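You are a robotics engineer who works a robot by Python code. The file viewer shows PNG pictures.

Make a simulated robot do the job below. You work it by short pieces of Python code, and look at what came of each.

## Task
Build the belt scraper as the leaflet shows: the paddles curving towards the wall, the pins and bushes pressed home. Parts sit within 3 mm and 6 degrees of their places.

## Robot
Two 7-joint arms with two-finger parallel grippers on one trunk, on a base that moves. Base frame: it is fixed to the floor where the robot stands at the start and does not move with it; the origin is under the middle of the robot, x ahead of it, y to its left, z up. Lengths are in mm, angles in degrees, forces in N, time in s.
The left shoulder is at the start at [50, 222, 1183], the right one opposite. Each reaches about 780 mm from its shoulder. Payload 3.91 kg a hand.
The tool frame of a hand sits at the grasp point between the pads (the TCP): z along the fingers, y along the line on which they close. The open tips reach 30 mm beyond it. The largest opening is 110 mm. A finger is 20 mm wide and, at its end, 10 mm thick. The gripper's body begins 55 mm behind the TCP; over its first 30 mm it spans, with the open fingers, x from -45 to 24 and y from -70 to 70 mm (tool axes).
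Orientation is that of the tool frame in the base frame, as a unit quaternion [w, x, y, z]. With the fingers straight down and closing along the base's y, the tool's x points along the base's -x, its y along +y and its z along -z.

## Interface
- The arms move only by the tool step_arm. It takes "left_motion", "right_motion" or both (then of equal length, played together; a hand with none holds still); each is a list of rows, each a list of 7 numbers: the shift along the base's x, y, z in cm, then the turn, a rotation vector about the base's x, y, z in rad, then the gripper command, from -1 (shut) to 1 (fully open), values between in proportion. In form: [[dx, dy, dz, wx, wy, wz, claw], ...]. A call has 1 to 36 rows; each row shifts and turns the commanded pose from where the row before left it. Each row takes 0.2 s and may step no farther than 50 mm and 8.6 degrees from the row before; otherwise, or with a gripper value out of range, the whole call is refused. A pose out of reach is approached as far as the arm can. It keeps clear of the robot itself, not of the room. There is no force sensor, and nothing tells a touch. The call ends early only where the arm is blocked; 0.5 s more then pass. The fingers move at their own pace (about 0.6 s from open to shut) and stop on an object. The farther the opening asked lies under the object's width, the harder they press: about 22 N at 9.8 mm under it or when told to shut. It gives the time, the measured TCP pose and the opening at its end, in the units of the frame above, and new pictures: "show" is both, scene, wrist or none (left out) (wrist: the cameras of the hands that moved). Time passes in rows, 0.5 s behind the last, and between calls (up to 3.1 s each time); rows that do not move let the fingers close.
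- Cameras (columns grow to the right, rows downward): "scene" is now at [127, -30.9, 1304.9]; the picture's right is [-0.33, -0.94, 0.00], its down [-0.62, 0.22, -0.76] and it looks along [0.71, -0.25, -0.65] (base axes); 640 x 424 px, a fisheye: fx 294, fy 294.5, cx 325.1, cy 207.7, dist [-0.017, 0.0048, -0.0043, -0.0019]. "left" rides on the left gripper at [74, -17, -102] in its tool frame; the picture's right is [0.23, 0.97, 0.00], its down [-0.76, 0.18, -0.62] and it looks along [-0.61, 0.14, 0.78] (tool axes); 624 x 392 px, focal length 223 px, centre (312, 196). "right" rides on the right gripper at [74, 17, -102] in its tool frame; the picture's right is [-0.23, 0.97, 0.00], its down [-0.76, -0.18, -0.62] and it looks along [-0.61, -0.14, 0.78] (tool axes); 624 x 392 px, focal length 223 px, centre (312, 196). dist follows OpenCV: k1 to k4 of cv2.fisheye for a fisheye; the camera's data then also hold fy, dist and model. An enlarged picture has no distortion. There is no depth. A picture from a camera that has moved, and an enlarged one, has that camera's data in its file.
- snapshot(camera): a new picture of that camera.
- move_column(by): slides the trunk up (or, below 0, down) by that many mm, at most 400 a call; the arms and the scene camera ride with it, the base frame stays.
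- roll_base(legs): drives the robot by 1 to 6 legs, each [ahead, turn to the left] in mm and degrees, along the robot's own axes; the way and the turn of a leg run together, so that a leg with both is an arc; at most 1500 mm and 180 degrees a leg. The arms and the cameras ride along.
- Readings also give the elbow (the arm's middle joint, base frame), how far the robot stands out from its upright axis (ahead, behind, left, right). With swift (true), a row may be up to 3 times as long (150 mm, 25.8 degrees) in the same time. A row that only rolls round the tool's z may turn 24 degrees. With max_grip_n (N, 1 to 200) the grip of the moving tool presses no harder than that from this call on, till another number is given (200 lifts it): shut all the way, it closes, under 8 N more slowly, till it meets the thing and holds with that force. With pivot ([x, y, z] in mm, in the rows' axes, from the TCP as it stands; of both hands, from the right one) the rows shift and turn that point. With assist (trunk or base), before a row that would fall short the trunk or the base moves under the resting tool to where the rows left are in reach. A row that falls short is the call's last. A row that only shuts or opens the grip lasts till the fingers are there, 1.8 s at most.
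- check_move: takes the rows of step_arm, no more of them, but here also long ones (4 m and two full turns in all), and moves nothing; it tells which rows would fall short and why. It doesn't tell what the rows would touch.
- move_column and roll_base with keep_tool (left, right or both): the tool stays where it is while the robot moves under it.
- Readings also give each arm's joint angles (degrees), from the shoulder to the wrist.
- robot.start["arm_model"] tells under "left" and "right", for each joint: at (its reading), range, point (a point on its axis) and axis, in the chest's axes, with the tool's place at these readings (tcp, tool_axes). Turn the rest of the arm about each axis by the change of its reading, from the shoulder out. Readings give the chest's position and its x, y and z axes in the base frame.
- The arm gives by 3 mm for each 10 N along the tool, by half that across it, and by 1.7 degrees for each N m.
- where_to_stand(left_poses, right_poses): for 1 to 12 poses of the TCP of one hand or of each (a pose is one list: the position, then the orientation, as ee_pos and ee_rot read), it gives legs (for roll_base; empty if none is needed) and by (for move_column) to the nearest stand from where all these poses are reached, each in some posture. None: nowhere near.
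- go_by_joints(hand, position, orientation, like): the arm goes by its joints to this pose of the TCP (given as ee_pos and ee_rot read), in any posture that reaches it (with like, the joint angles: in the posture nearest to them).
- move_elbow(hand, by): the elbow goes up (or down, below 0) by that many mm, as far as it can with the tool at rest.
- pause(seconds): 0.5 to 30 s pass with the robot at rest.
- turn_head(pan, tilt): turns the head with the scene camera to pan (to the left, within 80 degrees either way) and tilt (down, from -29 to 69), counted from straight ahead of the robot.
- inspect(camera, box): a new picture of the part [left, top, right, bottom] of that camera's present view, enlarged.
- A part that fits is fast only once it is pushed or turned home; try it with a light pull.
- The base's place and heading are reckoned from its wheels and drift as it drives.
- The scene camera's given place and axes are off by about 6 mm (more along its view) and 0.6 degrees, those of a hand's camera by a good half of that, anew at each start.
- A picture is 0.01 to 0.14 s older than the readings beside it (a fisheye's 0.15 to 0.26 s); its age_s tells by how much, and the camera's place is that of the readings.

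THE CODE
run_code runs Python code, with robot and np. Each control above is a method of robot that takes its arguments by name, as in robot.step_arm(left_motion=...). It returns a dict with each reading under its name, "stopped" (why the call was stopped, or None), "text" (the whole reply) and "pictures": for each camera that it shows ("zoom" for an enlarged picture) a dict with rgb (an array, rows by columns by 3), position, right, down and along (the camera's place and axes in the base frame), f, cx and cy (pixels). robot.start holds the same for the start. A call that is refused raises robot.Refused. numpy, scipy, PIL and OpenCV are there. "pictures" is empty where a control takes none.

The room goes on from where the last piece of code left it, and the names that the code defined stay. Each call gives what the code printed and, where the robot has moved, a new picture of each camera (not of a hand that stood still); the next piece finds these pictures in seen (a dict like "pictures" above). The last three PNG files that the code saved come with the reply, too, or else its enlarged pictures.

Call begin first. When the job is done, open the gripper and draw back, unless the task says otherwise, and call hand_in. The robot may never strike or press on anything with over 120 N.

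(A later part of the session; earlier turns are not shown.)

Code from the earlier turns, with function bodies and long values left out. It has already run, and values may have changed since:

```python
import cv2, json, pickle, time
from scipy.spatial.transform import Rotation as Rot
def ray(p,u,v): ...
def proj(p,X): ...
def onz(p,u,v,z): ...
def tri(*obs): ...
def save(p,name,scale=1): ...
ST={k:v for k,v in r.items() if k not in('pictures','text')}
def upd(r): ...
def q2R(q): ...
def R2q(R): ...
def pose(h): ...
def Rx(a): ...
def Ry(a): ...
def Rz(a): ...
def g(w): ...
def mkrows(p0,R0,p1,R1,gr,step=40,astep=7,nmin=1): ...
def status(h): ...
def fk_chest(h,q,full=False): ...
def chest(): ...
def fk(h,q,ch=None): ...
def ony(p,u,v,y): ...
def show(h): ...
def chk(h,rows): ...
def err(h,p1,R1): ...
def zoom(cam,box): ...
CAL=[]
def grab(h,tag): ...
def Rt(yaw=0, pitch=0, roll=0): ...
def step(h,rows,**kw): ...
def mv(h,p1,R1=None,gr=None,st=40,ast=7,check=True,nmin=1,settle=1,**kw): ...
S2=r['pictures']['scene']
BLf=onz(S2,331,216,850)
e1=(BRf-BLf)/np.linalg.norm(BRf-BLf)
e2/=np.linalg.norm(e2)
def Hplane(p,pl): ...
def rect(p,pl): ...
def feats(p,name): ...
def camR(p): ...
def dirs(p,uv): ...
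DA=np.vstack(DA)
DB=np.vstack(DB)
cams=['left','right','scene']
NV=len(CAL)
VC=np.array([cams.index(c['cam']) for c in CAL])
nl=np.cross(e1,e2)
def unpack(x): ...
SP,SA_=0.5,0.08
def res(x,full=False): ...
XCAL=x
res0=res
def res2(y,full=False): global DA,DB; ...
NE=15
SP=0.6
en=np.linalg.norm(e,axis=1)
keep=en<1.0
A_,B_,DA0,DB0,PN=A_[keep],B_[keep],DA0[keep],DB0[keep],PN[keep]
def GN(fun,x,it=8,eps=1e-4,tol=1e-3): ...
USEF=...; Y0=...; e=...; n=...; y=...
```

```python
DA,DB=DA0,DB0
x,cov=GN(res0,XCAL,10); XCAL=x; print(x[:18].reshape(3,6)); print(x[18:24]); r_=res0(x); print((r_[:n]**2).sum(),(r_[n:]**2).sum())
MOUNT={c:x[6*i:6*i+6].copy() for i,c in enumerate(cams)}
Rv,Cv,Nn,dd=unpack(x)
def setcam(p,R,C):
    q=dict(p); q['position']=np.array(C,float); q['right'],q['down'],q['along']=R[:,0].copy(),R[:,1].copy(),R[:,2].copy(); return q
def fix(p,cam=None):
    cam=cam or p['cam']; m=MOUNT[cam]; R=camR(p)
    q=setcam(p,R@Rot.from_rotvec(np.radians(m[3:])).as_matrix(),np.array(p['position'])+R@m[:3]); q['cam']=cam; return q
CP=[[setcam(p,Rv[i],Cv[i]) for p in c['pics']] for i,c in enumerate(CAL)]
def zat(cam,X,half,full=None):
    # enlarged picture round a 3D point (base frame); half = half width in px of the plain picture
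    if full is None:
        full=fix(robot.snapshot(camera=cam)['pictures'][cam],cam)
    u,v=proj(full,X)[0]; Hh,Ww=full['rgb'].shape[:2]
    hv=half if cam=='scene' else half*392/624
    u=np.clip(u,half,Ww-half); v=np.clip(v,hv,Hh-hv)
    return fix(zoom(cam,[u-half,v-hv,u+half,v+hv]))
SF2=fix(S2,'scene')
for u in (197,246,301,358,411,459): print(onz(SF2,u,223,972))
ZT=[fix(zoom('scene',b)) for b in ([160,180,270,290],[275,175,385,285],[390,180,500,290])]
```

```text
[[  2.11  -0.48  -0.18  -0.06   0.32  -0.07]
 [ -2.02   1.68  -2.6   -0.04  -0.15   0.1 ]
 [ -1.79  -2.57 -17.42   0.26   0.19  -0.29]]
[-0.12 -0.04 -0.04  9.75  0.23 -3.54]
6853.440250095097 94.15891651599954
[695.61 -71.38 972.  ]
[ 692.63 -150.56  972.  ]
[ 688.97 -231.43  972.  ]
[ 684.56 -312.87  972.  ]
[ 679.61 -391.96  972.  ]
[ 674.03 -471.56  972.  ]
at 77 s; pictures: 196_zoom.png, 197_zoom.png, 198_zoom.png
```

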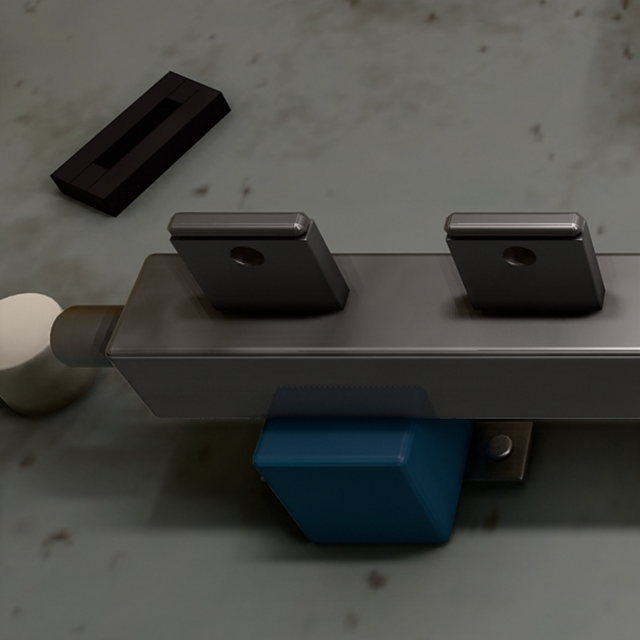

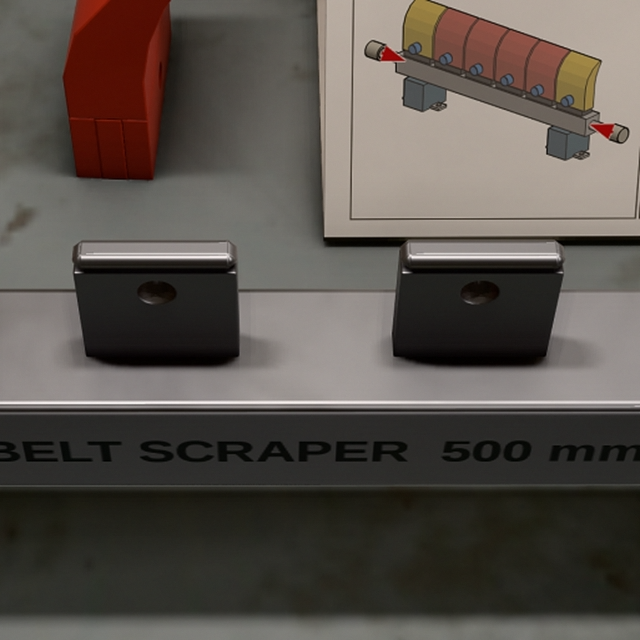

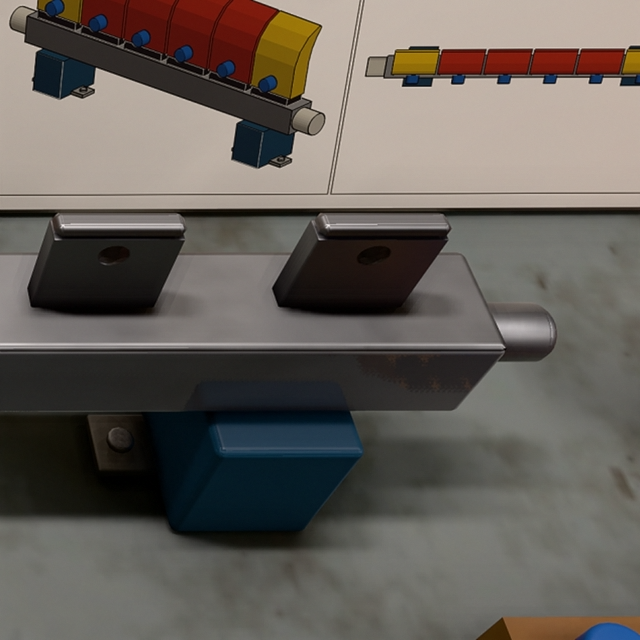

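```python
mv('right',[640,-560,1060],Rt(15,0,0),settle=3); status('right')
RF=fix(robot.snapshot(camera='right')['pictures']['right'],'right')
ZR1=[zat('right',[675,-480,950],70,RF),zat('right',[680,-360,950],70,RF)]
```

```text
right pos [ 639.7 -562.2 1059. ] z [-0.  0. -1.] y [-0.2   0.98  0.  ] w 110.2 elb [424.9, -751.8, 1247.8] J [-45.2, 107.8, 54.2, 124.7, -75.1, 89.1, -146.8] t 78.7
at 79 s; pictures: scene, right, 202_zoom.png, 203_zoom.png
```

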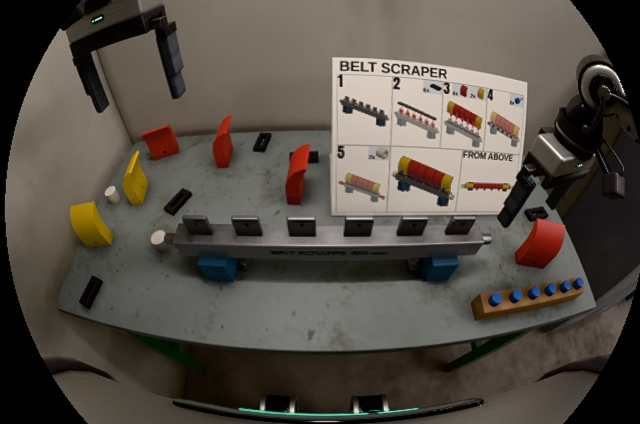

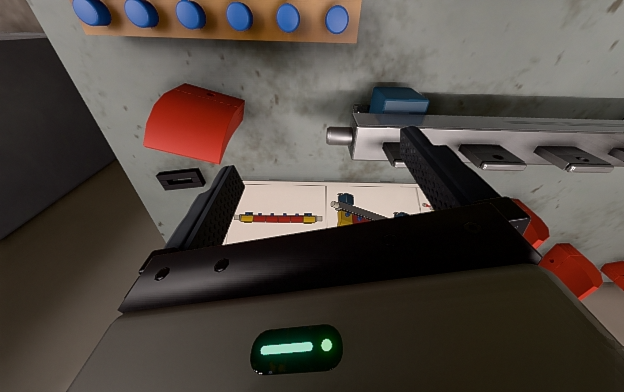

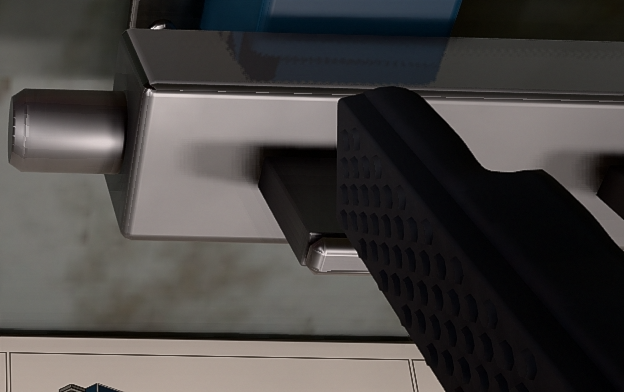

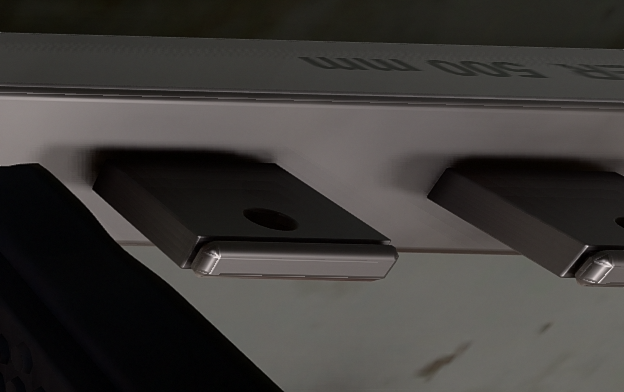

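```python
a,b=ZT[2],ZR1[1]
for n_,o1,o2 in [('hole',(114,255),(270,218)),('topR',(184,239),(199,237)),('topL',(53,239),(391,241)),('botR',(154,307),(104,165)),('botL',(30,306),(274,163))]:
    print(n_,tri((a,*o1),(b,*o2)))
b=ZR1[0]
for n_,o1,o2 in [('bar top front R',(504,350),(149,91)),('bar top back R',(462,254),(125,237)),('bar bot front R',(455,409),(127,29)),('stub end',(556,333),(8,130))]:
    print(n_,tri((a,*o1),(b,*o2)))
for z_,uv in ((ZT[0],(247,256)),(ZT[0],(518,256)),(ZT[1],(156,293)),(ZT[1],(479,293)),(ZT[2],(114,255)),(ZT[2],(373,255))): print(onz(z_,*uv,967))
```

```text
hole (array([ 670.42, -392.26,  977.42]), array([0.2, 0.2]))
topR (array([ 669.95, -411.75,  985.  ]), array([0.05, 0.05]))
topL (array([ 671.98, -372.03,  985.1 ]), array([0.06, 0.06]))
botR (array([ 670.37, -412.17,  949.22]), array([0.56, 0.56]))
botL (array([ 671.99, -372.15,  949.08]), array([0.29, 0.29]))
bar top front R (array([ 649.62, -520.37,  946.34]), array([0.26, 0.26]))
bar top back R (array([ 686.54, -522.65,  947.04]), array([0.18, 0.18]))
bar bot front R (array([ 648.16, -520.08,  910.69]), array([0.46, 0.46]))
stub end (array([ 663.56, -551.07,  932.71]), array([0.42, 0.42]))
[695.63 -66.49 967.  ]
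[ 691.23 -148.72  967.  ]
[ 686.67 -231.44  967.  ]
[ 682.26 -313.89  967.  ]
[ 678.19 -396.84  967.  ]
[ 673.8  -479.01  967.  ]
at 79 s; pictures: none, as the robot has not moved
```

```python
from scipy.spatial import ConvexHull
from scipy.ndimage import map_coordinates
def T4(R=np.eye(3),t=(0,0,0)):
    T=np.eye(4);T[:3,:3]=R;T[:3,3]=t;return T
def ap(T,P): return np.asarray(P,float)@T[:3,:3].T+T[:3,3]
inv=np.linalg.inv
def X6(x): return T4(Rot.from_rotvec(np.radians(x[3:6])).as_matrix(),x[:3])
def to6(T): return np.r_[T[:3,3],Rot.from_matrix(T[:3,:3]).as_rotvec(degrees=True)]
def seg(a,b,n=8,m=0.1):
    a=np.array(a,float);b=np.array(b,float); t=np.linspace(m,1-m,n)[:,None]
    return np.c_[a+(b-a)*t,np.tile((b-a)/np.linalg.norm(b-a),(n,1))]
def boxv(lo,hi): return np.array([[x,y,z] for x in(lo[0],hi[0]) for y in (lo[1],hi[1]) for z in (lo[2],hi[2])],float)
def boxe(lo,hi,n=(4,8,4),m=0.12):
    v=boxv(lo,hi); o=[]
    for i in range(8):
        for k,bit in enumerate((4,2,1)):
            if not i&bit and n[k]: o.append(seg(v[i],v[i|bit],n[k],m))
    return np.vstack(o)
def basis(ax):
    ax=np.array(ax,float);ax/=np.linalg.norm(ax); u=np.cross(ax,[0,0,1.] if abs(ax[2])<0.9 else [1.,0,0]);u/=np.linalg.norm(u); return ax,u,np.cross(ax,u)
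def circ(c,ax,r,n=16):
    ax,u,v=basis(ax); t=np.arange(n)[:,None]*2*np.pi/n
    return np.c_[np.array(c)+r*(np.cos(t)*u+np.sin(t)*v),-np.sin(t)*u+np.cos(t)*v]
def cylsil(a,b,r,cam,n=6,m=0.15):
    a=np.array(a,float);b=np.array(b,float);ax=(b-a)/np.linalg.norm(b-a); w=cam-a; w=w-ax*(w@ax); D=np.linalg.norm(w); w/=D; s=np.cross(ax,w); c=min(r/D,0.99); sn=np.sqrt(1-c*c)
    return np.vstack([seg(a+r*(c*w+k*sn*s),b+r*(c*w+k*sn*s),n,m) for k in(1,-1)])
def cylv(a,b,r,n=16):
    ax=np.array(b,float)-a; return np.vstack([circ(a,ax,r,n)[:,:3],circ(b,ax,r,n)[:,:3]])
def tE(T,E): return np.c_[ap(T,E[:,:3]),E[:,3:]@T[:3,:3].T]
def visible(P,cam,solids,eps=0.25):
    vis=np.ones(len(P),bool); d=P-cam
    for V in solids:
        eq=ConvexHull(V).equations; A=eq[:,:3]; b=eq[:,3]+eps
        num=-(A@cam+b); den=d@A.T
        with np.errstate(divide='ignore',invalid='ignore'): t=num[None]/den
        t0=np.where(den<0,t,-np.inf).max(1); t1=np.where(den>0,t,np.inf).min(1)
        vis&=~((np.maximum(t0,0)<np.minimum(t1,1)))
    return vis
def gripsolids(Tt,w):
    s=[]
    for k in(1,-1):
        s.append(boxv((-11,k*w/2,-10),(11,k*(w/2+12),31))); s.append(boxv((-12,k*w/2,-56),(12,k*(w/2+19),2)))
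    s.append(boxv((-45,-72,-85),(25,72,-54)))
    return [ap(Tt,v) for v in s]
def Ttool(h,st=None):
    st=st or ST; return T4(q2R(st[h+'_ee_rot']),st[h+'_ee_pos'])
def handsolids(p):
    st=p['st']; return sum([gripsolids(Ttool(h,st),st[h+'_grip_width']) for h in('left','right')],[])
def prep(p,sig=1.0):
    if p.get('_g') is None or p.get('_sig')!=sig:
        p['_g']=cv2.GaussianBlur(np.sqrt(p['rgb'].astype(np.float32)+2),(0,0),sig); p['_sig']=sig
    return p['_g']
def search(p,E,w,sig=1.0):
    uv=proj(p,E[:,:3]); t=proj(p,E[:,:3]+0.1*E[:,3:])-uv; tl=np.linalg.norm(t,axis=1); t/=np.maximum(tl,1e-9)[:,None]; nr=np.c_[-t[:,1],t[:,0]]
    G=prep(p,sig); s=np.arange(-w-1,w+1.01,0.5); prof=0
    for o in(-2,-1,0,1,2):
        q=(uv[:,None]+nr[:,None]*s[None,:,None]+o*t[:,None]).astype(np.float32)
        prof=prof+cv2.remap(G,q[...,0],q[...,1],cv2.INTER_LINEAR,borderMode=cv2.BORDER_REPLICATE)/5
    gm=np.linalg.norm(prof[:,2:]-prof[:,:-2],axis=2); s=s[1:-1]
    pk=np.zeros_like(gm); pk[:,1:-1]=gm[:,1:-1]*((gm[:,1:-1]>=gm[:,:-2])&(gm[:,1:-1]>=gm[:,2:]))
    k=np.clip((np.sqrt(pk)*np.exp(-0.5*(s/(0.8*w))**2)).argmax(1),1,len(s)-2); i=np.arange(len(k))
    a,b,c=gm[i,k-1],gm[i,k],gm[i,k+1]; off=s[k]+0.5*np.clip(0.5*(a-c)/np.minimum(a-2*b+c,-1e-6),-1,1)
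    Hh,Ww=G.shape[:2]; depth=(E[:,:3]-p['position'])@p['along']
    ok=(uv[:,0]>3)&(uv[:,0]<Ww-4)&(uv[:,1]>3)&(uv[:,1]<Hh-4)&(pk[i,k]>0.08)&(depth>20)
    mmpx=np.abs(depth)/p['f']
    return uv+nr*off[:,None],nr,ok,np.clip(b/0.4,0.2,1),mmpx
def efit(model,x0,pics,sig0,wins=(3,2,1.2,0.8),solids=None,hands=True,verbose=True,rob=0.3):
    # model(x,p)->edge samples in the picture's frame ; wins in mm ; sig0 prior sigmas
    x0=np.array(x0,float); x=x0.copy(); sig0=np.array(sig0,float); free=np.where(sig0>0)[0]
    for w in wins:
        obs=[]
        for p in pics:
            E=model(x,p); so=(solids(x,p) if solids else [])+(handsolids(p) if hands else [])
            vis=visible(E[:,:3],p['position'],so)
            mm=np.median(np.abs((E[:,:3]-p['position'])@p['along']))/p['f']
            q,nr,ok,wt,mmpx=search(p,E,max(2.0,round(w/mm)))
            ok&=vis; obs.append((q[ok],nr[ok],ok,wt[ok],mmpx[ok]))
        def rr(z):
            xx=x.copy(); xx[free]=z
            return np.concatenate([((proj(p,model(xx,p)[o[2],:3])-o[0])*o[1]).sum(1)*o[4] for p,o in zip(pics,obs) if o[2].any()])
        wt0=np.concatenate([o[3] for o in obs]); z=x[free]; r0=rr(z)
        J=np.stack([(rr(z+1e-3*e)-r0)/1e-3 for e in np.eye(len(z))],1); dz=np.zeros(len(z))
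        for it in range(12):
            r1=r0+J@dz; c=max(rob,w*0.7**it*0.7); W=wt0/(1+(r1/c)**2)/0.5**2
            Hs=J.T@(J*W[:,None])+np.diag(1/sig0[free]**2)
            dz=-np.linalg.solve(Hs,J.T@(W*r0)+(z-x0[free])/sig0[free]**2)
        x[free]=z+dz; r1=r0+J@dz
    sd=np.zeros(len(x)); sd[free]=np.sqrt(np.diag(inv(Hs)))
    info=dict(n=len(r1),med=float(np.median(np.abs(r1))),inl=float((np.abs(r1)<0.5).mean()),sd=sd)
    if verbose: print('fit',x,'n',info['n'],'med %.2f inl %.2f'%(info['med'],info['inl']),'sd',sd)
    return x,info
def over(p,E=None,solids=(),col=(0,255,0),gamma=0.7,im=None,hands=True):
    if im is None: im=(255*(p['rgb']/255.)**gamma).astype(np.uint8).copy()
    if E is not None:
        v=visible(E[:,:3],p['position'],list(solids)+(handsolids(p) if hands and 'st' in p else []))&(((E[:,:3]-p['position'])@p['along'])>10)
        uv=proj(p,E[v,:3]); t=proj(p,E[v,:3]+0.1*E[v,3:])-uv; t/=np.maximum(np.linalg.norm(t,axis=1),1e-9)[:,None]
        for q,d in zip(uv,t):
            if np.abs(q).max()<5000: cv2.line(im,tuple(np.round((q-2*d)*16).astype(int)),tuple(np.round((q+2*d)*16).astype(int)),col,1,cv2.LINE_AA,4)
    return im
def sheet(ims,name='a.png',cols=2,scale=1):
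    h=max(i.shape[0] for i in ims); w=max(i.shape[1] for i in ims); rows=-(-len(ims)//cols)
    o=np.zeros((h*rows,w*min(cols,len(ims)),3),np.uint8)
    for k,i in enumerate(ims): o[k//cols*h:k//cols*h+i.shape[0],k%cols*w:k%cols*w+i.shape[1]]=i
    save(o,name,scale)
# bar model: x=[x,y,yaw,ztop,pitch,tw,tt,zbody,zhole,rhole,barw,barl,barh,stubr,stubl]
def barE(b,cam):
    zt,pt,tw,tt,zb,zh,rh,bw,bl,bh,sr,sl=b; o=[]
    for i in range(6):
        y=(2.5-i)*pt; v=boxv((-tt/2,y-tw/2,zt),(tt/2,y+tw/2,zb))
        for a_,b_,n_ in((0,1,6),(2,3,6),(4,5,6),(6,7,6),(1,3,6),(5,7,6)): o.append(seg(v[a_],v[b_],n_,0.15))
        o.append(circ((-tt/2-0.01,y,zh),(1,0,0),rh,12)); o.append(circ((tt/2+0.01,y,zh),(1,0,0),rh,12))
    for k in(1,-1): o.append(cylsil((0,k*bl/2,zt-bh/2),(0,k*(bl/2+sl),zt-bh/2),sr,cam,6,0.2))
    return np.vstack(o)
def barS(b):
    zt,pt,tw,tt,zb,zh,rh,bw,bl,bh,sr,sl=b
    return [boxv((-bw/2,-bl/2,zt-bh),(bw/2,bl/2,zt))]+[boxv((-tt/2,(2.5-i)*pt-tw/2,zt-1),(tt/2,(2.5-i)*pt+tw/2,zb)) for i in range(6)]+[boxv((-4,(2.5-i)*pt-19,zt),(4,(2.5-i)*pt+19,zb+5)) for i in range(6)]
def Tw(x): return T4(Rz(x[2]),(x[0],x[1],0))
def mbar(x,p): T=Tw(x); return tE(T,barE(x[3:],ap(inv(T),p['position'])))
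def sbar(x,p): return [ap(Tw(x),v) for v in barS(x[3:])]
x0=np.array([682.3,-272.5,-3.07,948,80,40,10,985,977.5,4.7,40,500,40,10,28])
pics=ZT+ZR1+[p for c,ps in zip(CAL,CP) for p in ps if c['cam']!='scene']
t0=time.time()
XB,info=efit(mbar,x0,pics,[3,3,1,0,1,2,2,2,2,1,0,0,0,1,0],wins=(2,1.2,0.8),solids=sbar); print(time.time()-t0)
sheet([over(p,mbar(XB,p),sbar(XB,p)) for p in (ZT[0],ZT[2],ZR1[0],ZR1[1])])
```

```text
fit [ 680.89 -272.66   -3.14  948.     80.07   39.25    7.62  984.7   977.73    4.59   40.    500.     40.      9.69   28.  ] n 3090 med 0.20 inl 0.83 sd [0.02 0.02 0.   0.   0.02 0.05 0.04 0.12 0.09 0.04 0.   0.   0.   0.04 0.  ]
14.299274921417236
at 79 s; pictures: a.png
```

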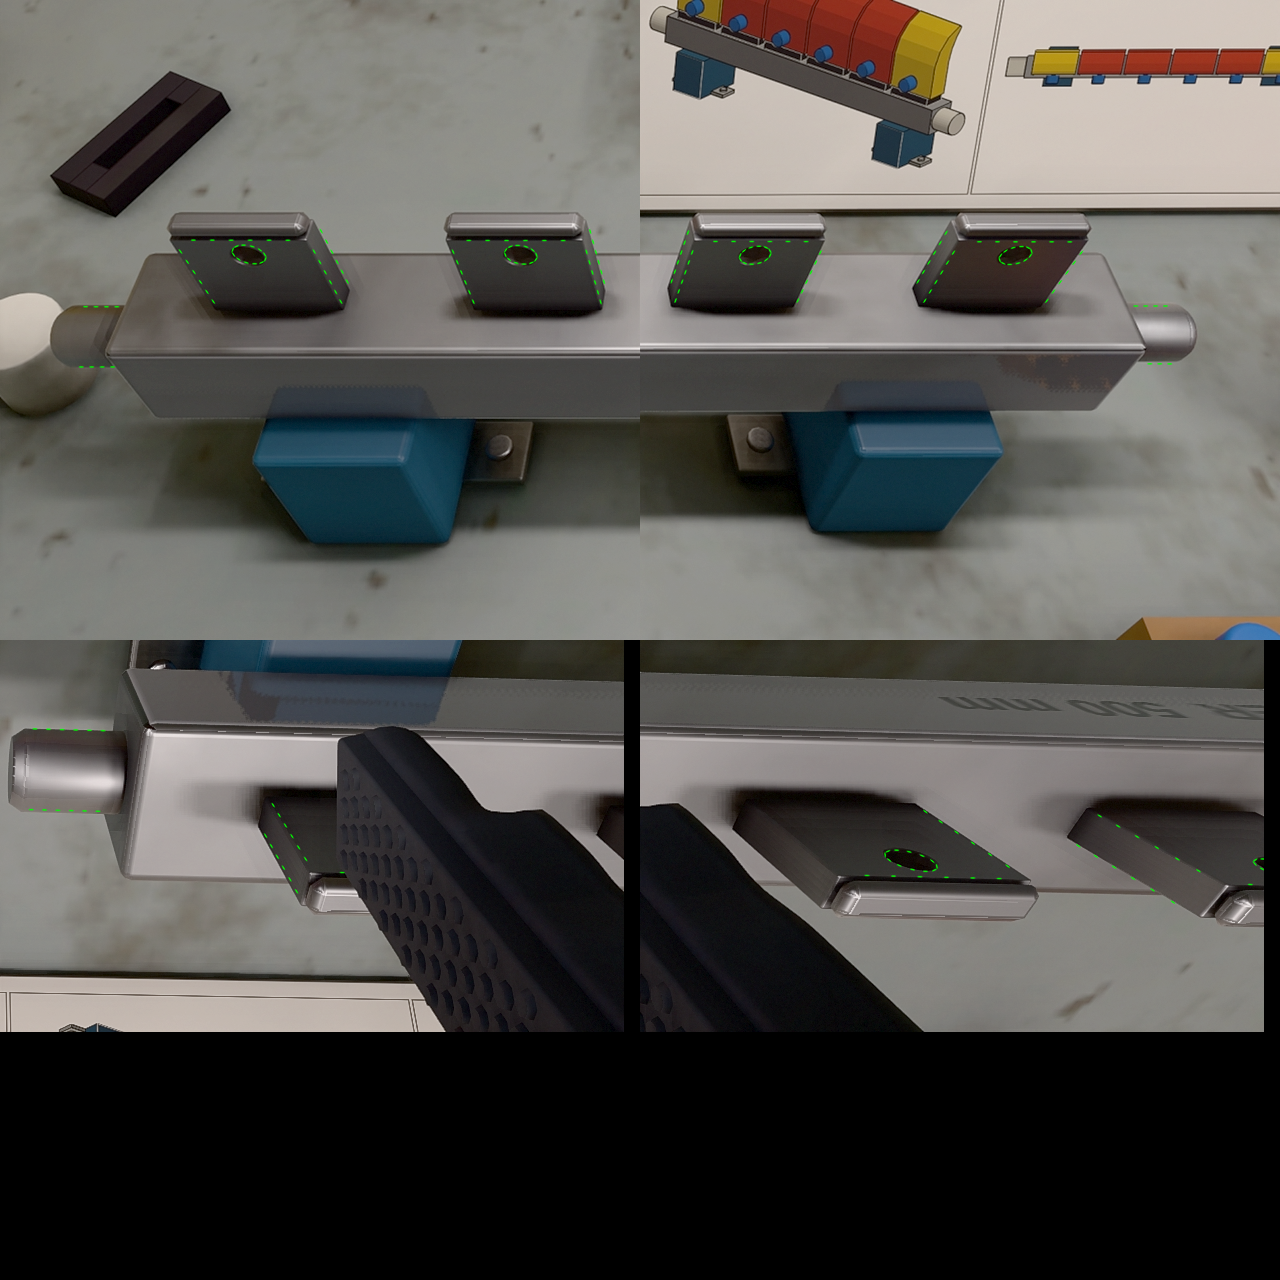

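```python
def prep(p,sig=1.0):
    if p.get('_g2') is None: p['_g2']=cv2.GaussianBlur(p['rgb'].astype(np.float32),(0,0),sig)
    return p['_g2']
def search(p,E,w,sig=1.0):
    uv=proj(p,E[:,:3]); t=proj(p,E[:,:3]+0.1*E[:,3:])-uv; tl=np.linalg.norm(t,axis=1); t/=np.maximum(tl,1e-9)[:,None]; nr=np.c_[-t[:,1],t[:,0]]
    G=prep(p,sig); s=np.arange(-w-1,w+1.01,0.5); prof=0
    for o in(-2,-1,0,1,2):
        q=np.clip(uv[:,None]+nr[:,None]*s[None,:,None]+o*t[:,None],-1e4,1e4).astype(np.float32)
        prof=prof+cv2.remap(G,q[...,0],q[...,1],cv2.INTER_LINEAR,borderMode=cv2.BORDER_REPLICATE)/5
    gm=np.linalg.norm((prof[:,2:]-prof[:,:-2])/(2*np.sqrt(prof.mean(1)[:,None]+4)),axis=2); s=s[1:-1]
    pk=np.zeros_like(gm); pk[:,1:-1]=gm[:,1:-1]*((gm[:,1:-1]>=gm[:,:-2])&(gm[:,1:-1]>=gm[:,2:]))
    k=np.clip((np.sqrt(pk)*np.exp(-0.5*(s/(0.8*w))**2)).argmax(1),1,len(s)-2); i=np.arange(len(k))
    a,b,c=gm[i,k-1],gm[i,k],gm[i,k+1]; off=s[k]+0.5*np.clip(0.5*(a-c)/np.minimum(a-2*b+c,-1e-6),-1,1)
    Hh,Ww=G.shape[:2]; depth=(E[:,:3]-p['position'])@p['along']
    ok=(uv[:,0]>3)&(uv[:,0]<Ww-4)&(uv[:,1]>3)&(uv[:,1]<Hh-4)&(pk[i,k]>0.08)&(depth>20)
    return uv+nr*off[:,None],nr,ok,np.clip(b/0.4,0.2,1),np.abs(depth)/p['f']
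for p in pics: p.pop('_g',None)
XB[3]=949.5
XB,info=efit(mbar,XB,pics,[3,3,1,0,1,2,2,2,2,1,0,0,0,1,0],wins=(1.0,0.8),solids=sbar)
TW=Tw(XB); BAR=np.array([949.5,80,39.6,7.8,985,977.8,4.55,40,500,40,9.8,28])
def W(p): return ap(inv(TW),p)
def B(p): return ap(TW,p)
for z in (858,860,862):
    c=np.array([onz(ZT[0],*uv,z) for uv in [(51,175),(170,71),(223,94),(108,201),(94,162),(166,98),(182,104),(109,168)]])
    print(z,[np.linalg.norm(c[i]-c[j]).round(1) for i,j in((0,1),(1,2),(2,3),(3,0),(4,5),(5,6),(6,7),(7,4))],c[3],onz(ZT[0],116,217,850),W(c[:4].mean(0)))
r=upd(robot.turn_head(pan=8,tilt=42)); SF=fix(r['pictures']['scene'],'scene')
ZP=[zat('scene',[860,-225,900],55,SF),zat('scene',[990,-40,900],55,SF)]
r=upd(robot.turn_head(pan=45,tilt=38)); SF=fix(r['pictures']['scene'],'scene')
ZP+=[zat('scene',[750,235,900],55,SF),zat('scene',[900,170,900],60,SF)]
sheet([over(p) for p in ZP])
```

```text
fit [ 680.86 -272.68   -3.14  949.5    80.05   39.36    7.62  984.72  977.81    4.63   40.    500.     40.      9.69   28.  ] n 3071 med 0.17 inl 0.85 sd [0.02 0.02 0.   0.   0.02 0.05 0.03 0.11 0.09 0.04 0.   0.   0.   0.03 0.  ]
858 [np.float64(67.9), np.float64(31.6), np.float64(67.4), np.float64(32.3), np.float64(41.4), np.float64(9.0), np.float64(41.4), np.float64(8.3)] [811.86  56.84 858.  ] [809.68  56.28 850.  ] [150.36 336.35 858.  ]
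860 [np.float64(67.6), np.float64(31.5), np.float64(67.1), np.float64(32.2), np.float64(41.2), np.float64(9.0), np.float64(41.2), np.float64(8.2)] [810.17  55.47 860.  ] [809.68  56.28 850.  ] [148.58 334.89 860.  ]
862 [np.float64(67.3), np.float64(31.3), np.float64(66.8), np.float64(32.1), np.float64(41.0), np.float64(8.9), np.float64(41.0), np.float64(8.2)] [808.48  54.1  862.  ] [809.68  56.28 850.  ] [146.8  333.43 862.  ]
at 81 s; pictures: scene, a.png
```

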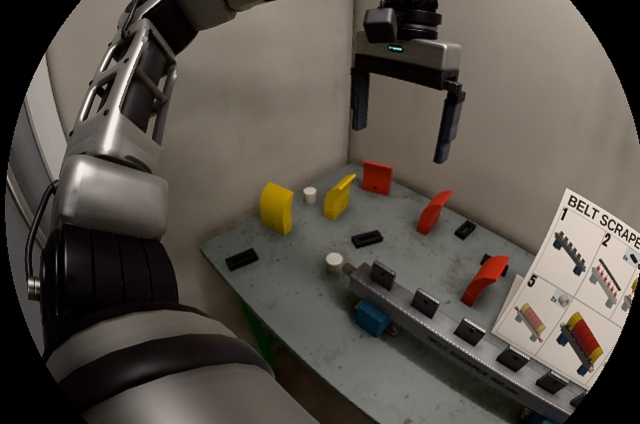

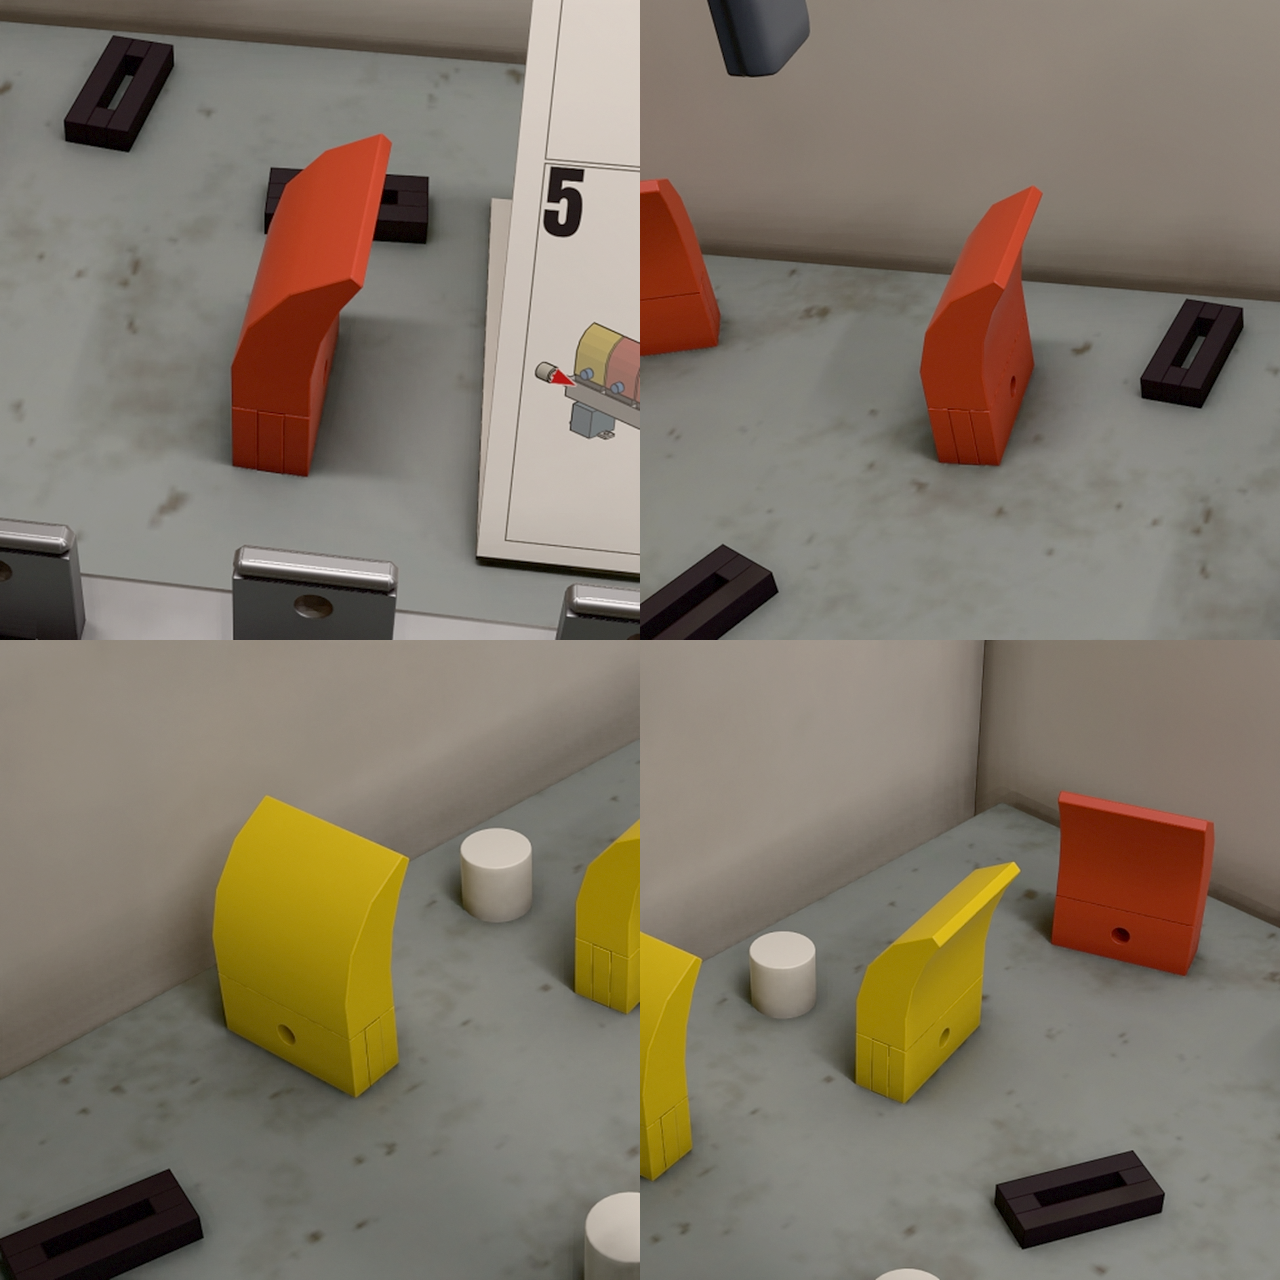

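```python
def padT(p,uvA,uvB,uvC,near):
    # A: bottom corner convex side, B: bottom corner concave side (same end), C: other end of one of them
    A=onz(p,*uvA,850);Bb=onz(p,*uvB,850);C=onz(p,*uvC,850); ref=A if near=='A' else Bb
    L=C-ref; print('thick',np.linalg.norm(Bb-A),'width',np.linalg.norm(L)); L/=np.linalg.norm(L)
    xx=np.cross(L,[0,0,1.]); xx*=np.sign(xx@(Bb-A)); return A,xx,L
A,xx,Ly=padT(ZP[2],(356,1098-640),(398,1062-640),(228,1028-640),'A')
def sideview(p,A,xx):
    pl=dict(o=A-xx*15+np.array([0,0,125.]),a=xx,b=np.array([0,0,-1.]),w=80,h=135,s=6); im=rect(p,pl)[0]; im=(255*(im/255.)**0.7).astype(np.uint8)
    for k in range(-10,65,10): cv2.line(im,((k+15)*6,0),((k+15)*6,810),(0,0,255) if k else (0,255,0),1)
    for k in range(0,125,10): cv2.line(im,(0,(125-k)*6),(480,(125-k)*6),(0,0,255) if k%50 else (0,255,0),1)
    return im
i1=sideview(ZP[2],A,xx); print(W(A),xx)
A,xx,Ly=padT(ZP[3],(856-640,1086-640),(904-640,1104-640),(980-640,1015-640),'B'); i2=sideview(ZP[3],A,xx); print(W(A),xx)
A,xx,Ly=padT(ZP[1],(937-640,463),(1000-640,465),(1034-640,368),'B'); i3=sideview(ZP[1],A,xx); print(W(A),xx)
sheet([i1,i2,i3],cols=3)
```

```text
thick 27.508058243289078 width 75.78530306483893
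[ 25.32 482.44 850.  ] [ 1.   0.1 -0. ]
thick 26.78643039863341 width 82.65466877276612
[138.75 465.   850.  ] [ 0.2  -0.98  0.  ]
thick 28.920840304090973 width 72.55357124511316
[261.43 267.51 850.  ] [ 0.01 -1.    0.  ]
at 81 s; pictures: a.png
```

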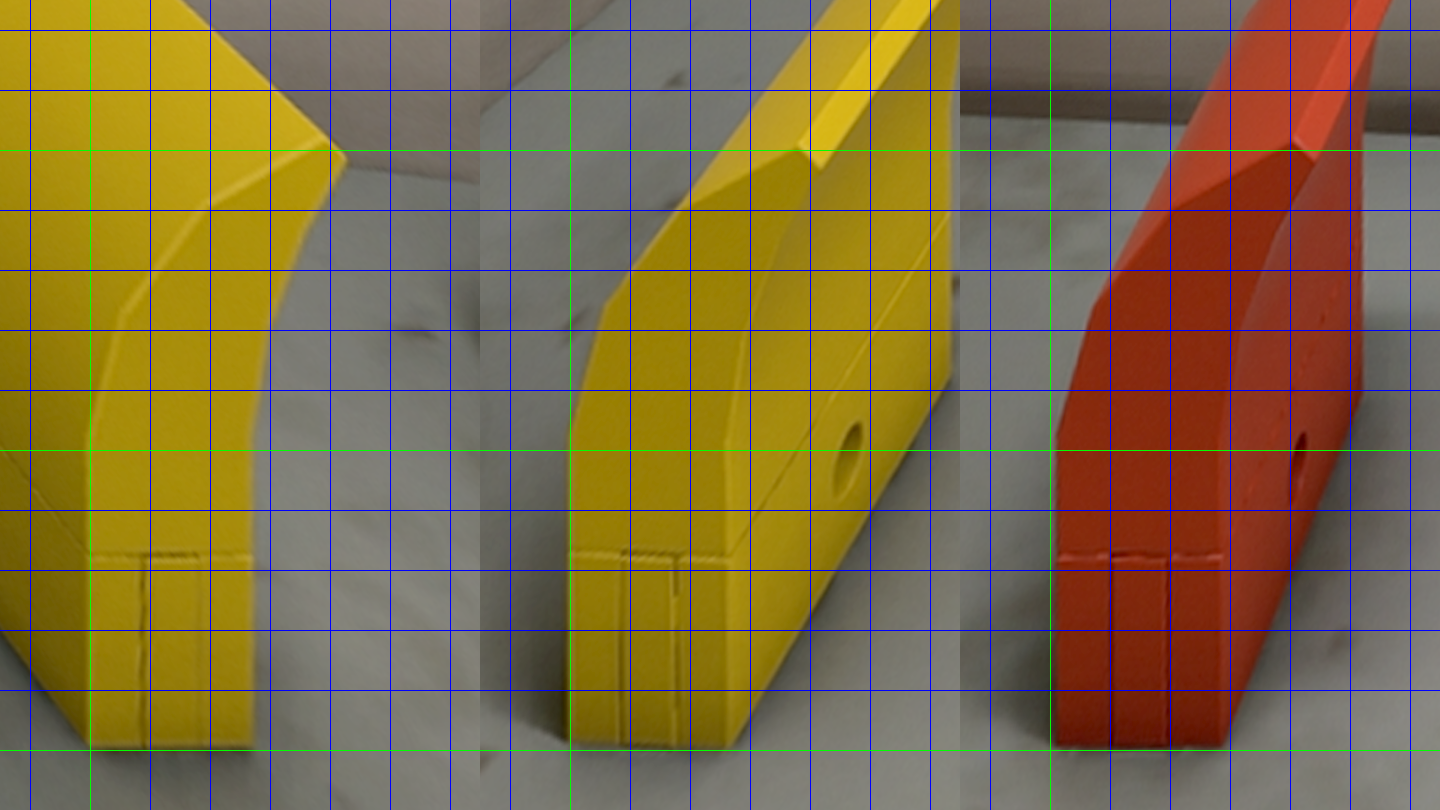

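```python
PADD=np.array([68,32,10,41.3,9.2])
def padE(d=None):
    L,Wd,Hh,sl,sw=PADD if d is None else d
    o=[boxe((-Wd/2,-L/2,0),(Wd/2,L/2,Hh),(6,10,2))]
    v=boxv((-sw/2,-sl/2,0),(sw/2,sl/2,Hh+0.01))
    o+=[seg(v[1],v[3],8),seg(v[5],v[7],8),seg(v[1],v[5],3,0.25),seg(v[3],v[7],3,0.25)]
    return np.vstack(o)
def padS(d=None):
    L,Wd,Hh,sl,sw=PADD if d is None else d
    return [boxv((-Wd/2,-L/2,0),(Wd/2,L/2,Hh))]
PROF=np.array([[-13.6,0],[-13.6,52],[-8,73],[6,91],[25.4,101.5],[29,98.5],[21.5,86],[16,69],[13.6,50],[13.6,0]]); PW=76.; PH=18.; PR=4.6
def pdlE(prof=None,w=None,hz=None,hr=None):
    prof=PROF if prof is None else prof; w=w or PW; hz=hz or PH; hr=hr or PR; o=[]; n=len(prof)
    for k in(1,-1):
        for i in range(n):
            a,b=prof[i],prof[(i+1)%n]; o.append(seg((a[0],k*w/2,a[1]),(b[0],k*w/2,b[1]),(8,4,4,4,1,3,3,3,8,5)[i],0.15 if i!=4 else 0.5))
    for i in(0,4,5,9): o.append(seg((prof[i][0],-w/2,prof[i][1]),(prof[i][0],w/2,prof[i][1]),10))
    o.append(circ((prof[0][0]-0.01,0,hz),(1,0,0),hr,14)); o.append(circ((prof[9][0]+0.01,0,hz),(1,0,0),hr,14))
    return np.vstack(o)
def pdlS(prof=None,w=None):
    prof=PROF if prof is None else prof; w=w or PW
    return [np.array([[prof[i][0],k*w/2,prof[i][1]] for i in q for k in(1,-1)]) for q in((0,1,8,9),(1,2,7,8),(2,3,6,7),(3,4,5,6))]
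def Tp(x,z=850): return T4(Rz(x[2]),(x[0],x[1],z))
def pixW(p,u,v,z): return W(onz(p,u,v,z))
S2f=fix(S2,'scene')
for n_,(u,v,z) in dict(padA=(90,293,858),padB=(178,203,858),padC=(261,143,858),padE=(536,214,858),bush1=(158,239,882),bush2=(110,193,882),FL=(55,311,850),FR=(595,310,850),Fm=(320,351,850),BL=(137,138,850),Bm=(280,132,850)).items(): print(n_,pixW(S2f,u,v,z))
print('padD',pixW(ZP[0],349,204,860),[pixW(ZP[0],*uv,860) for uv in((270,169),(429,177),(428,230))])
print('padC',[pixW(ZP[0],*uv,860) for uv in((114,37),(173,45),(129,132),(66,121))])
print('padB',[pixW(ZT[0],*uv,860) for uv in[(51,175),(170,71),(223,94),(108,201)]])
print('R3',[pixW(ZP[0],*uv,850) for uv in[(233,465),(308,476)]],pixW(ZP[0],350,276,951.5),pixW(ZP[0],382,134,951.5))
print('R1',[pixW(ZP[3],*uv,850) for uv in[(1052-640,944-640),(1187-640,975-640)]])
pr=CP[[i for i,c in enumerate(CAL) if c['cam']=='right' and c['tag']==10][0]]
print('padE',[pixW(pr[2],*uv,860) for uv in[(179,300),(245,274),(258,301),(194,324)]])
print('padF',[pixW(pr[2],*uv,860) for uv in[(262,346),(292,345)]])
print('R4',[pixW(pr[2],*uv,z) for uv,z in[((214,121),850),((316,123),850),((191,234),950),((314,236),950)]])
```

```text
padA [-96.64 484.48 858.  ]
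padB [144.  331.9 858. ]
padC [346.74 169.12 858.  ]
padE [ 112.14 -503.99  858.  ]
bush1 [ 30.7  330.44 882.  ]
bush2 [157.   535.92 882.  ]
FL [-157.57  594.96  850.  ]
FR [-157.22 -590.47  850.  ]
Fm [-148.94   14.75  850.  ]
BL [428.02 606.37 850.  ]
Bm [405.09 127.14 850.  ]
padD [284.47  55.01 860.  ] [array([302.69,  91.01, 860.  ]), array([306.95,  22.73, 860.  ]), array([272.66,  21.03, 860.  ])]
padC [array([389.76, 177.47, 860.  ]), array([387.29, 148.58, 860.  ]), array([319.37, 156.18, 860.  ]), array([323.17, 185.52, 860.  ])]
padB [array([125.11, 363.74, 860.  ]), array([186.09, 334.62, 860.  ]), array([171.98, 306.47, 860.  ]), array([111.12, 334.74, 860.  ])]
R3 [array([145.21,  83.44, 850.  ]), array([143.86,  55.77, 850.  ])] [143.27  44.37 951.5 ] [217.74  40.27 951.5 ]
R1 [array([303.23, 474.99, 850.  ]), array([331.77, 404.82, 850.  ])]
padE [array([ 104.47, -541.59,  860.  ]), array([  92.09, -472.63,  860.  ]), array([ 122.53, -470.26,  860.  ]), array([ 133.92, -539.01,  860.  ])]
padF [array([ 175.76, -483.14,  860.  ]), array([ 181.45, -453.35,  860.  ])]
R4 [array([ -31.66, -455.76,  850.  ]), array([ -12.82, -382.93,  850.  ]), array([   8.65, -467.73,  950.  ]), array([  27.6 , -393.92,  950.  ])]
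at 81 s; pictures: none, as the robot has not moved
```

```python
def toW(p,TWp=None):
    Ti=inv(TW if TWp is None else TWp); q=setcam(p,Ti[:3,:3]@camR(p),ap(Ti,p['position'])); q['Ti']=Ti; return q
def handsolids(p):
    if 'st' not in p: return []
    st=p['st']; Ti=p.get('Ti',np.eye(4)); return sum([gripsolids(Ti@Ttool(h,st),st[h+'_grip_width']) for h in('left','right')],[])
ALL=[toW(p) for p in ZT+ZP+ZR1+[p for ps in CP for p in ps]]
PARTS=dict(padA=[-96.6,484.5,95],padB=[148.6,334.9,64.5],padC=[355,167,83],padD=[288,56,3.5],padE=[113.2,-505.9,10.2],padF=[212,-474,79],
  Y1=[35,521.6,5.7],Y2=[178.7,459.3,-78.5],R1=[330,445,202.1],R2=[299.5,254.3,-89.5],R3=[182.5,67.7,-93],R4=[-9,-422.8,-14.5],bush1=[30.7,330.4,0],bush2=[157,536,0])
BUSH=np.array([16.,32.])
def partE(n,T,cam):
    if n.startswith('pad'): return tE(T,padE())
    if n.startswith('bush'):
        c=ap(inv(T),cam); return tE(T,np.vstack([circ((0,0,BUSH[1]),(0,0,1),BUSH[0]-0.3,20),circ((0,0,0),(0,0,1),BUSH[0],20),cylsil((0,0,0),(0,0,BUSH[1]),BUSH[0]+0.01,c)]))
    return tE(T,pdlE())
def partS(n,T):
    s=padS() if n.startswith('pad') else [cylv((0,0,0),(0,0,BUSH[1]),BUSH[0])] if n.startswith('bush') else pdlS()
    return [ap(T,v) for v in s]
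POSE={n:Tp(x) for n,x in PARTS.items()}
LEAF=np.array([W(BLf+nl*9.75+e1*a+(e2*np.cos(0.062)+nl*np.sin(-0.062))*b)+[0,0,dz] for a in(0,415) for b in(0,300) for dz in (0,-3)]); print(LEAF[::2])
def world(skip=()):
    return barS(BAR)+[LEAF]+sum([partS(n,T) for n,T in POSE.items() if n not in skip],[])
def inview(p,X,mmpx=0.9):
    d=(X-p['position'])@p['along']; uv=proj(p,X)[0]; Hh,Ww=p['rgb'].shape[:2]
    return d>20 and 0<uv[0]<Ww and 0<uv[1]<Hh and np.linalg.norm(X-p['position'])/p['f']<mmpx
def fitpart(n,pics,wins=(3,1.5,0.9),sig=(5,5,8),verbose=True):
    T=POSE[n]; x0=[T[0,3],T[1,3],np.degrees(np.arctan2(T[1,0],T[0,0]))]; z=T[2,3]; ws=world((n,))
    sg=list(sig); 
    if n.startswith('bush'): sg[2]=0
    x,info=efit(lambda x,p:partE(n,Tp(x,z),p['position']),x0,pics,sg,wins,solids=lambda x,p:ws+partS(n,Tp(x,z)),verbose=verbose)
    POSE[n]=Tp(x,z); return info
def crop(p,n,T=None,half=60,out=300,ws=None):
    T=POSE[n] if T is None else T; E=partE(n,T,p['position']); uv=proj(p,E[:,:3]); c=(uv.min(0)+uv.max(0))/2; hw=max(np.ptp(uv,axis=0))*0.62; s=out/(2*hw)
    q=dict(p); M=np.array([[s,0,out/2-s*c[0]],[0,s,out/2-s*c[1]]]); q['rgb']=cv2.warpAffine(p['rgb'],M,(out,out),flags=cv2.INTER_CUBIC); q['f']=p['f']*s; q['cx']=p['cx']*s+M[0,2]; q['cy']=p['cy']*s+M[1,2]
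    return over(q,E,(world((n,)) if ws is None else ws)+partS(n,T))
ims=[]; t0=time.time()
for n in POSE:
    X=POSE[n][:3,3]+[0,0,5 if n[0]=='p' else 30]
    ps=sorted([p for p in ALL if inview(p,X,1.3)],key=lambda p:np.linalg.norm(X-p['position'])/p['f'])[:8]
    print(n,len(ps),end=' '); fitpart(n,ps,wins=(4,2,1.2)); ims.append(crop(ps[0],n))
print(time.time()-t0); sheet(ims,cols=5)
```

```text
[[ 102.02   -4.86  855.37]
 [ 282.49   -4.73 1095.01]
 [ 102.31 -419.86  855.37]
 [ 282.79 -419.73 1095.01]]
padA 7 fit [-93.86 486.19  79.55] n 347 med 0.46 inl 0.54 sd [0.07 0.07 0.24]
padB 8 fit [149.58 335.5   64.49] n 518 med 0.40 inl 0.59 sd [0.05 0.05 0.18]
padC 8 fit [353.9  167.11  83.38] n 340 med 0.62 inl 0.44 sd [0.1  0.06 0.18]
padD 8 fit [288.71  55.37   2.75] n 303 med 0.40 inl 0.59 sd [0.09 0.05 0.22]
padE 8 fit [ 114.71 -508.05    8.73] n 549 med 0.47 inl 0.51 sd [0.04 0.07 0.14]
padF 8 fit [ 211.65 -475.68   79.26] n 155 med 0.43 inl 0.53 sd [0.12 0.11 0.32]
Y1 8 fit [ 34.07 521.67   8.73] n 639 med 0.34 inl 0.61 sd [0.03 0.08 0.06]
Y2 8 fit [180.37 459.18 -78.04] n 731 med 0.30 inl 0.68 sd [0.05 0.05 0.07]
R1 4 fit [ 330.31  443.47 -159.57] n 322 med 0.25 inl 0.74 sd [0.09 0.08 0.17]
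R2 8 fit [299.47 254.5  -86.35] n 616 med 0.25 inl 0.68 sd [0.09 0.03 0.06]
R3 8 fit [180.74  67.38 -92.76] n 684 med 0.34 inl 0.65 sd [0.07 0.03 0.06]
R4 8 fit [  -9.07 -423.25  -14.29] n 721 med 0.31 inl 0.74 sd [0.03 0.05 0.06]
bush1 8 fit [ 33.45 330.42   0.  ] n 231 med 0.54 inl 0.47 sd [0.07 0.09 0.  ]
bush2 8 fit [163.   541.28   0.  ] n 276 med 0.58 inl 0.42 sd [0.09 0.11 0.  ]
13.140266180038452
at 81 s; pictures: a.png
```

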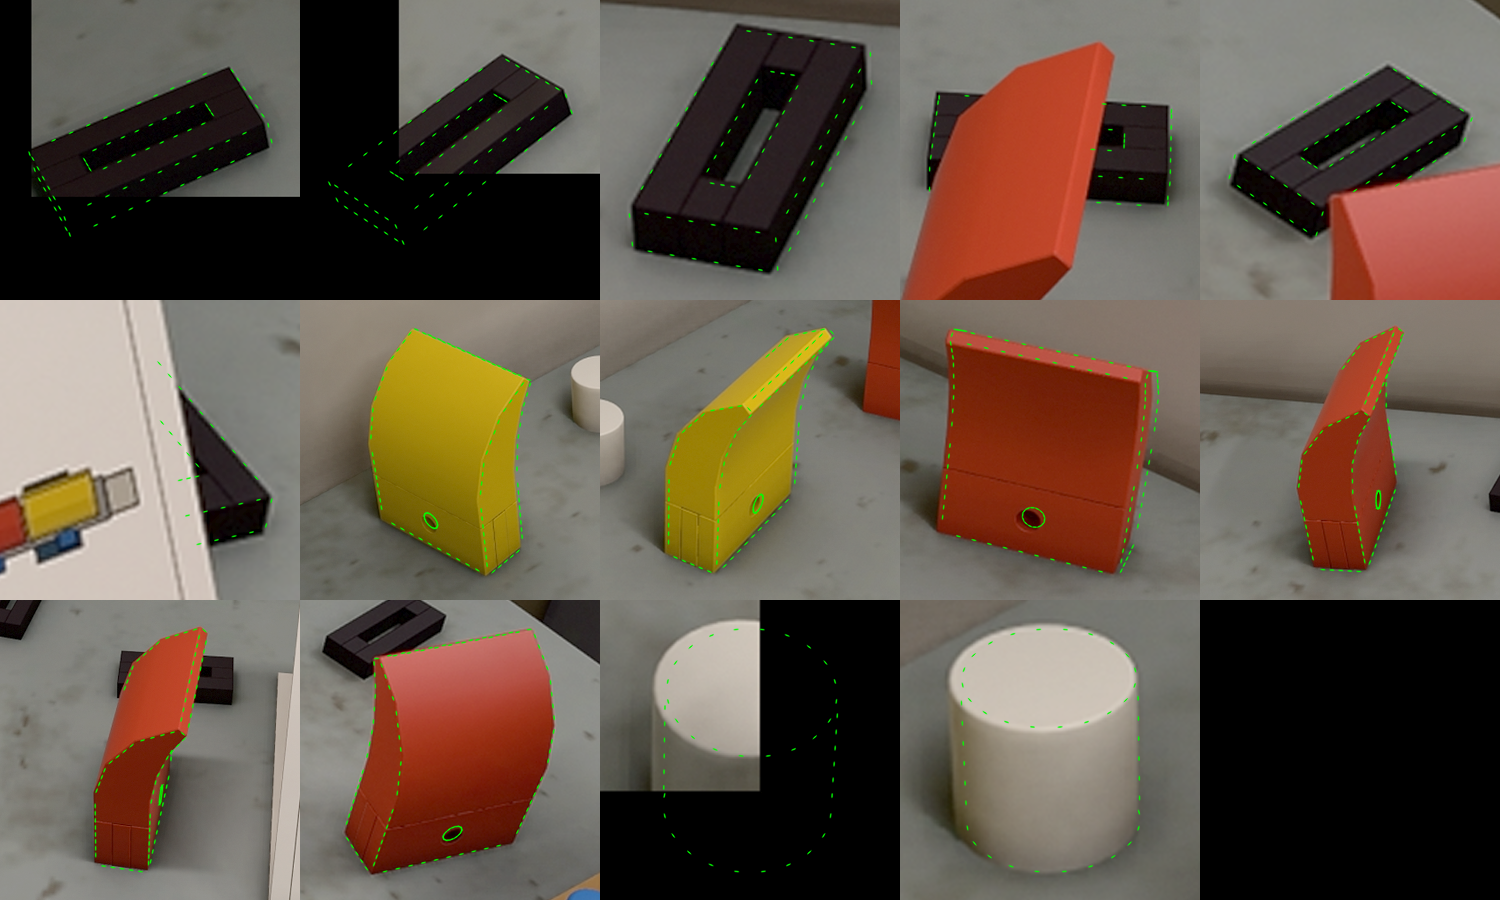

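```python
def xy(T): return [T[0,3],T[1,3],np.degrees(np.arctan2(T[1,0],T[0,0]))]
def views(n,k=8,mm=1.0):
    X=POSE[n][:3,3]+[0,0,5 if n[0]=='p' else 30]
    return sorted([p for p in ALL if inview(p,X,mm)],key=lambda p:np.linalg.norm(X-p['position'])/p['f'])[:k]
res_=[]
for n in ('padB','padC','padE','padA'):
    ws=world((n,)); print(n,end=' ')
    x,info=efit(lambda x,p:tE(Tp(x),padE(x[3:])),np.r_[xy(POSE[n]),[68,30,11,41.3,9.2]],views(n),[3,3,3,2,2,2,2,1],(2.5,1.5,1.0,0.8),solids=lambda x,p:ws+[ap(Tp(x),v) for v in padS(x[3:])])
for n in ('Y1','Y2','R2','R3','R4'):
    ws=world((n,)); print(n,end=' ')
    def pf(x): 
        pr_=PROF.copy(); pr_[[0,1],0]=-x[6]; pr_[[8,9],0]=x[6]; pr_[2:8]+=x[7:19].reshape(6,2); return pr_
    x,info=efit(lambda x,p:tE(Tp(x),pdlE(pf(x),x[3],x[4],x[5])),np.r_[xy(POSE[n]),[76,18,4.6,13.6],np.zeros(12)],views(n),[2,2,2,2,2,1,1]+[0.7]*12,(2,1.2,0.8),solids=lambda x,p:ws+[ap(Tp(x),v) for v in pdlS(pf(x),x[3])],verbose=False); print(x,info['med'])
for n in ('bush1','bush2'):
    ws=world((n,)); print(n,end=' ')
    def mb(x,p):
        T=Tp([x[0],x[1],0]); c=ap(inv(T),p['position']); return tE(T,np.vstack([circ((0,0,x[3]),(0,0,1),x[2]-0.5,20),circ((0,0,0),(0,0,1),x[2],20),cylsil((0,0,0),(0,0,x[3]),x[2]+0.01,c)]))
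    x,info=efit(mb,np.r_[xy(POSE[n])[:2],17,33],views(n),[3,3,2,3],(2.5,1.5,1.0),solids=lambda x,p:ws+[ap(Tp([x[0],x[1],0]),cylv((0,0,0),(0,0,x[3]),x[2]))])
```

```text
padB fit [149.02 334.23  64.29  67.94  29.83  11.77  42.21   9.69] n 497 med 0.10 inl 0.83 sd [0.06 0.07 0.14 0.11 0.11 0.11 0.2  0.15]
padC fit [351.88 166.72  82.81  67.49  29.81  12.8   41.76   9.72] n 226 med 0.31 inl 0.77 sd [0.22 0.08 0.2  0.3  0.16 0.2  0.41 0.2 ]
padE fit [ 113.37 -506.47    8.41   67.62   29.75   11.97   41.97    9.56] n 222 med 0.05 inl 0.94 sd [0.11 0.11 0.18 0.18 0.14 0.17 0.31 0.18]
padA fit [-93.84 484.67  77.84  68.22  30.13  11.82  42.1    9.61] n 126 med 0.16 inl 0.90 sd [0.12 0.23 0.3  0.22 0.26 0.25 0.37 0.27]
Y1 [ 34.55 521.5    9.56  73.88  16.54   4.39  14.09  -0.23   0.05  -0.09  -0.05  -0.02  -0.08  -0.14   0.13  -0.2    0.09   0.24  -0.02] 0.19030818171776281
Y2 [180.39 459.17 -77.9   76.63  16.55   4.27  13.45   0.25   0.04  -0.15  -0.02  -0.15   0.08  -0.32   0.26  -0.33   0.19  -0.38   0.07] 0.14958536240763334
R2 [299.37 254.61 -86.46  75.48  18.52   3.67  13.65  -0.04   0.37   0.07  -0.12  -0.05   0.34   0.79   0.16   0.67  -0.29   0.35  -0.01] 0.2387259960611096
R3 [180.95  67.51 -92.79  75.69  17.81   2.85  13.81  -0.16  -0.41   0.27  -0.78   0.12  -0.18   0.81  -0.72   0.98  -0.51   0.42  -0.07] 0.14420206562458834
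R4 [  -9.16 -423.18  -14.35   75.43   16.62    4.58   13.89    0.24   -0.09    0.22   -0.09    0.41    0.39    0.33   -0.04    0.89   -0.42    0.29   -0.08] 0.12307221936736586
bush1 fit [ 34.52 331.4   17.27  31.43] n 263 med 0.17 inl 0.69 sd [0.07 0.1  0.05 0.17]
bush2 fit [163.14 543.09  17.26  31.04] n 117 med 0.23 inl 0.69 sd [0.2  0.21 0.09 0.23]
at 81 s; pictures: none, as the robot has not moved
```

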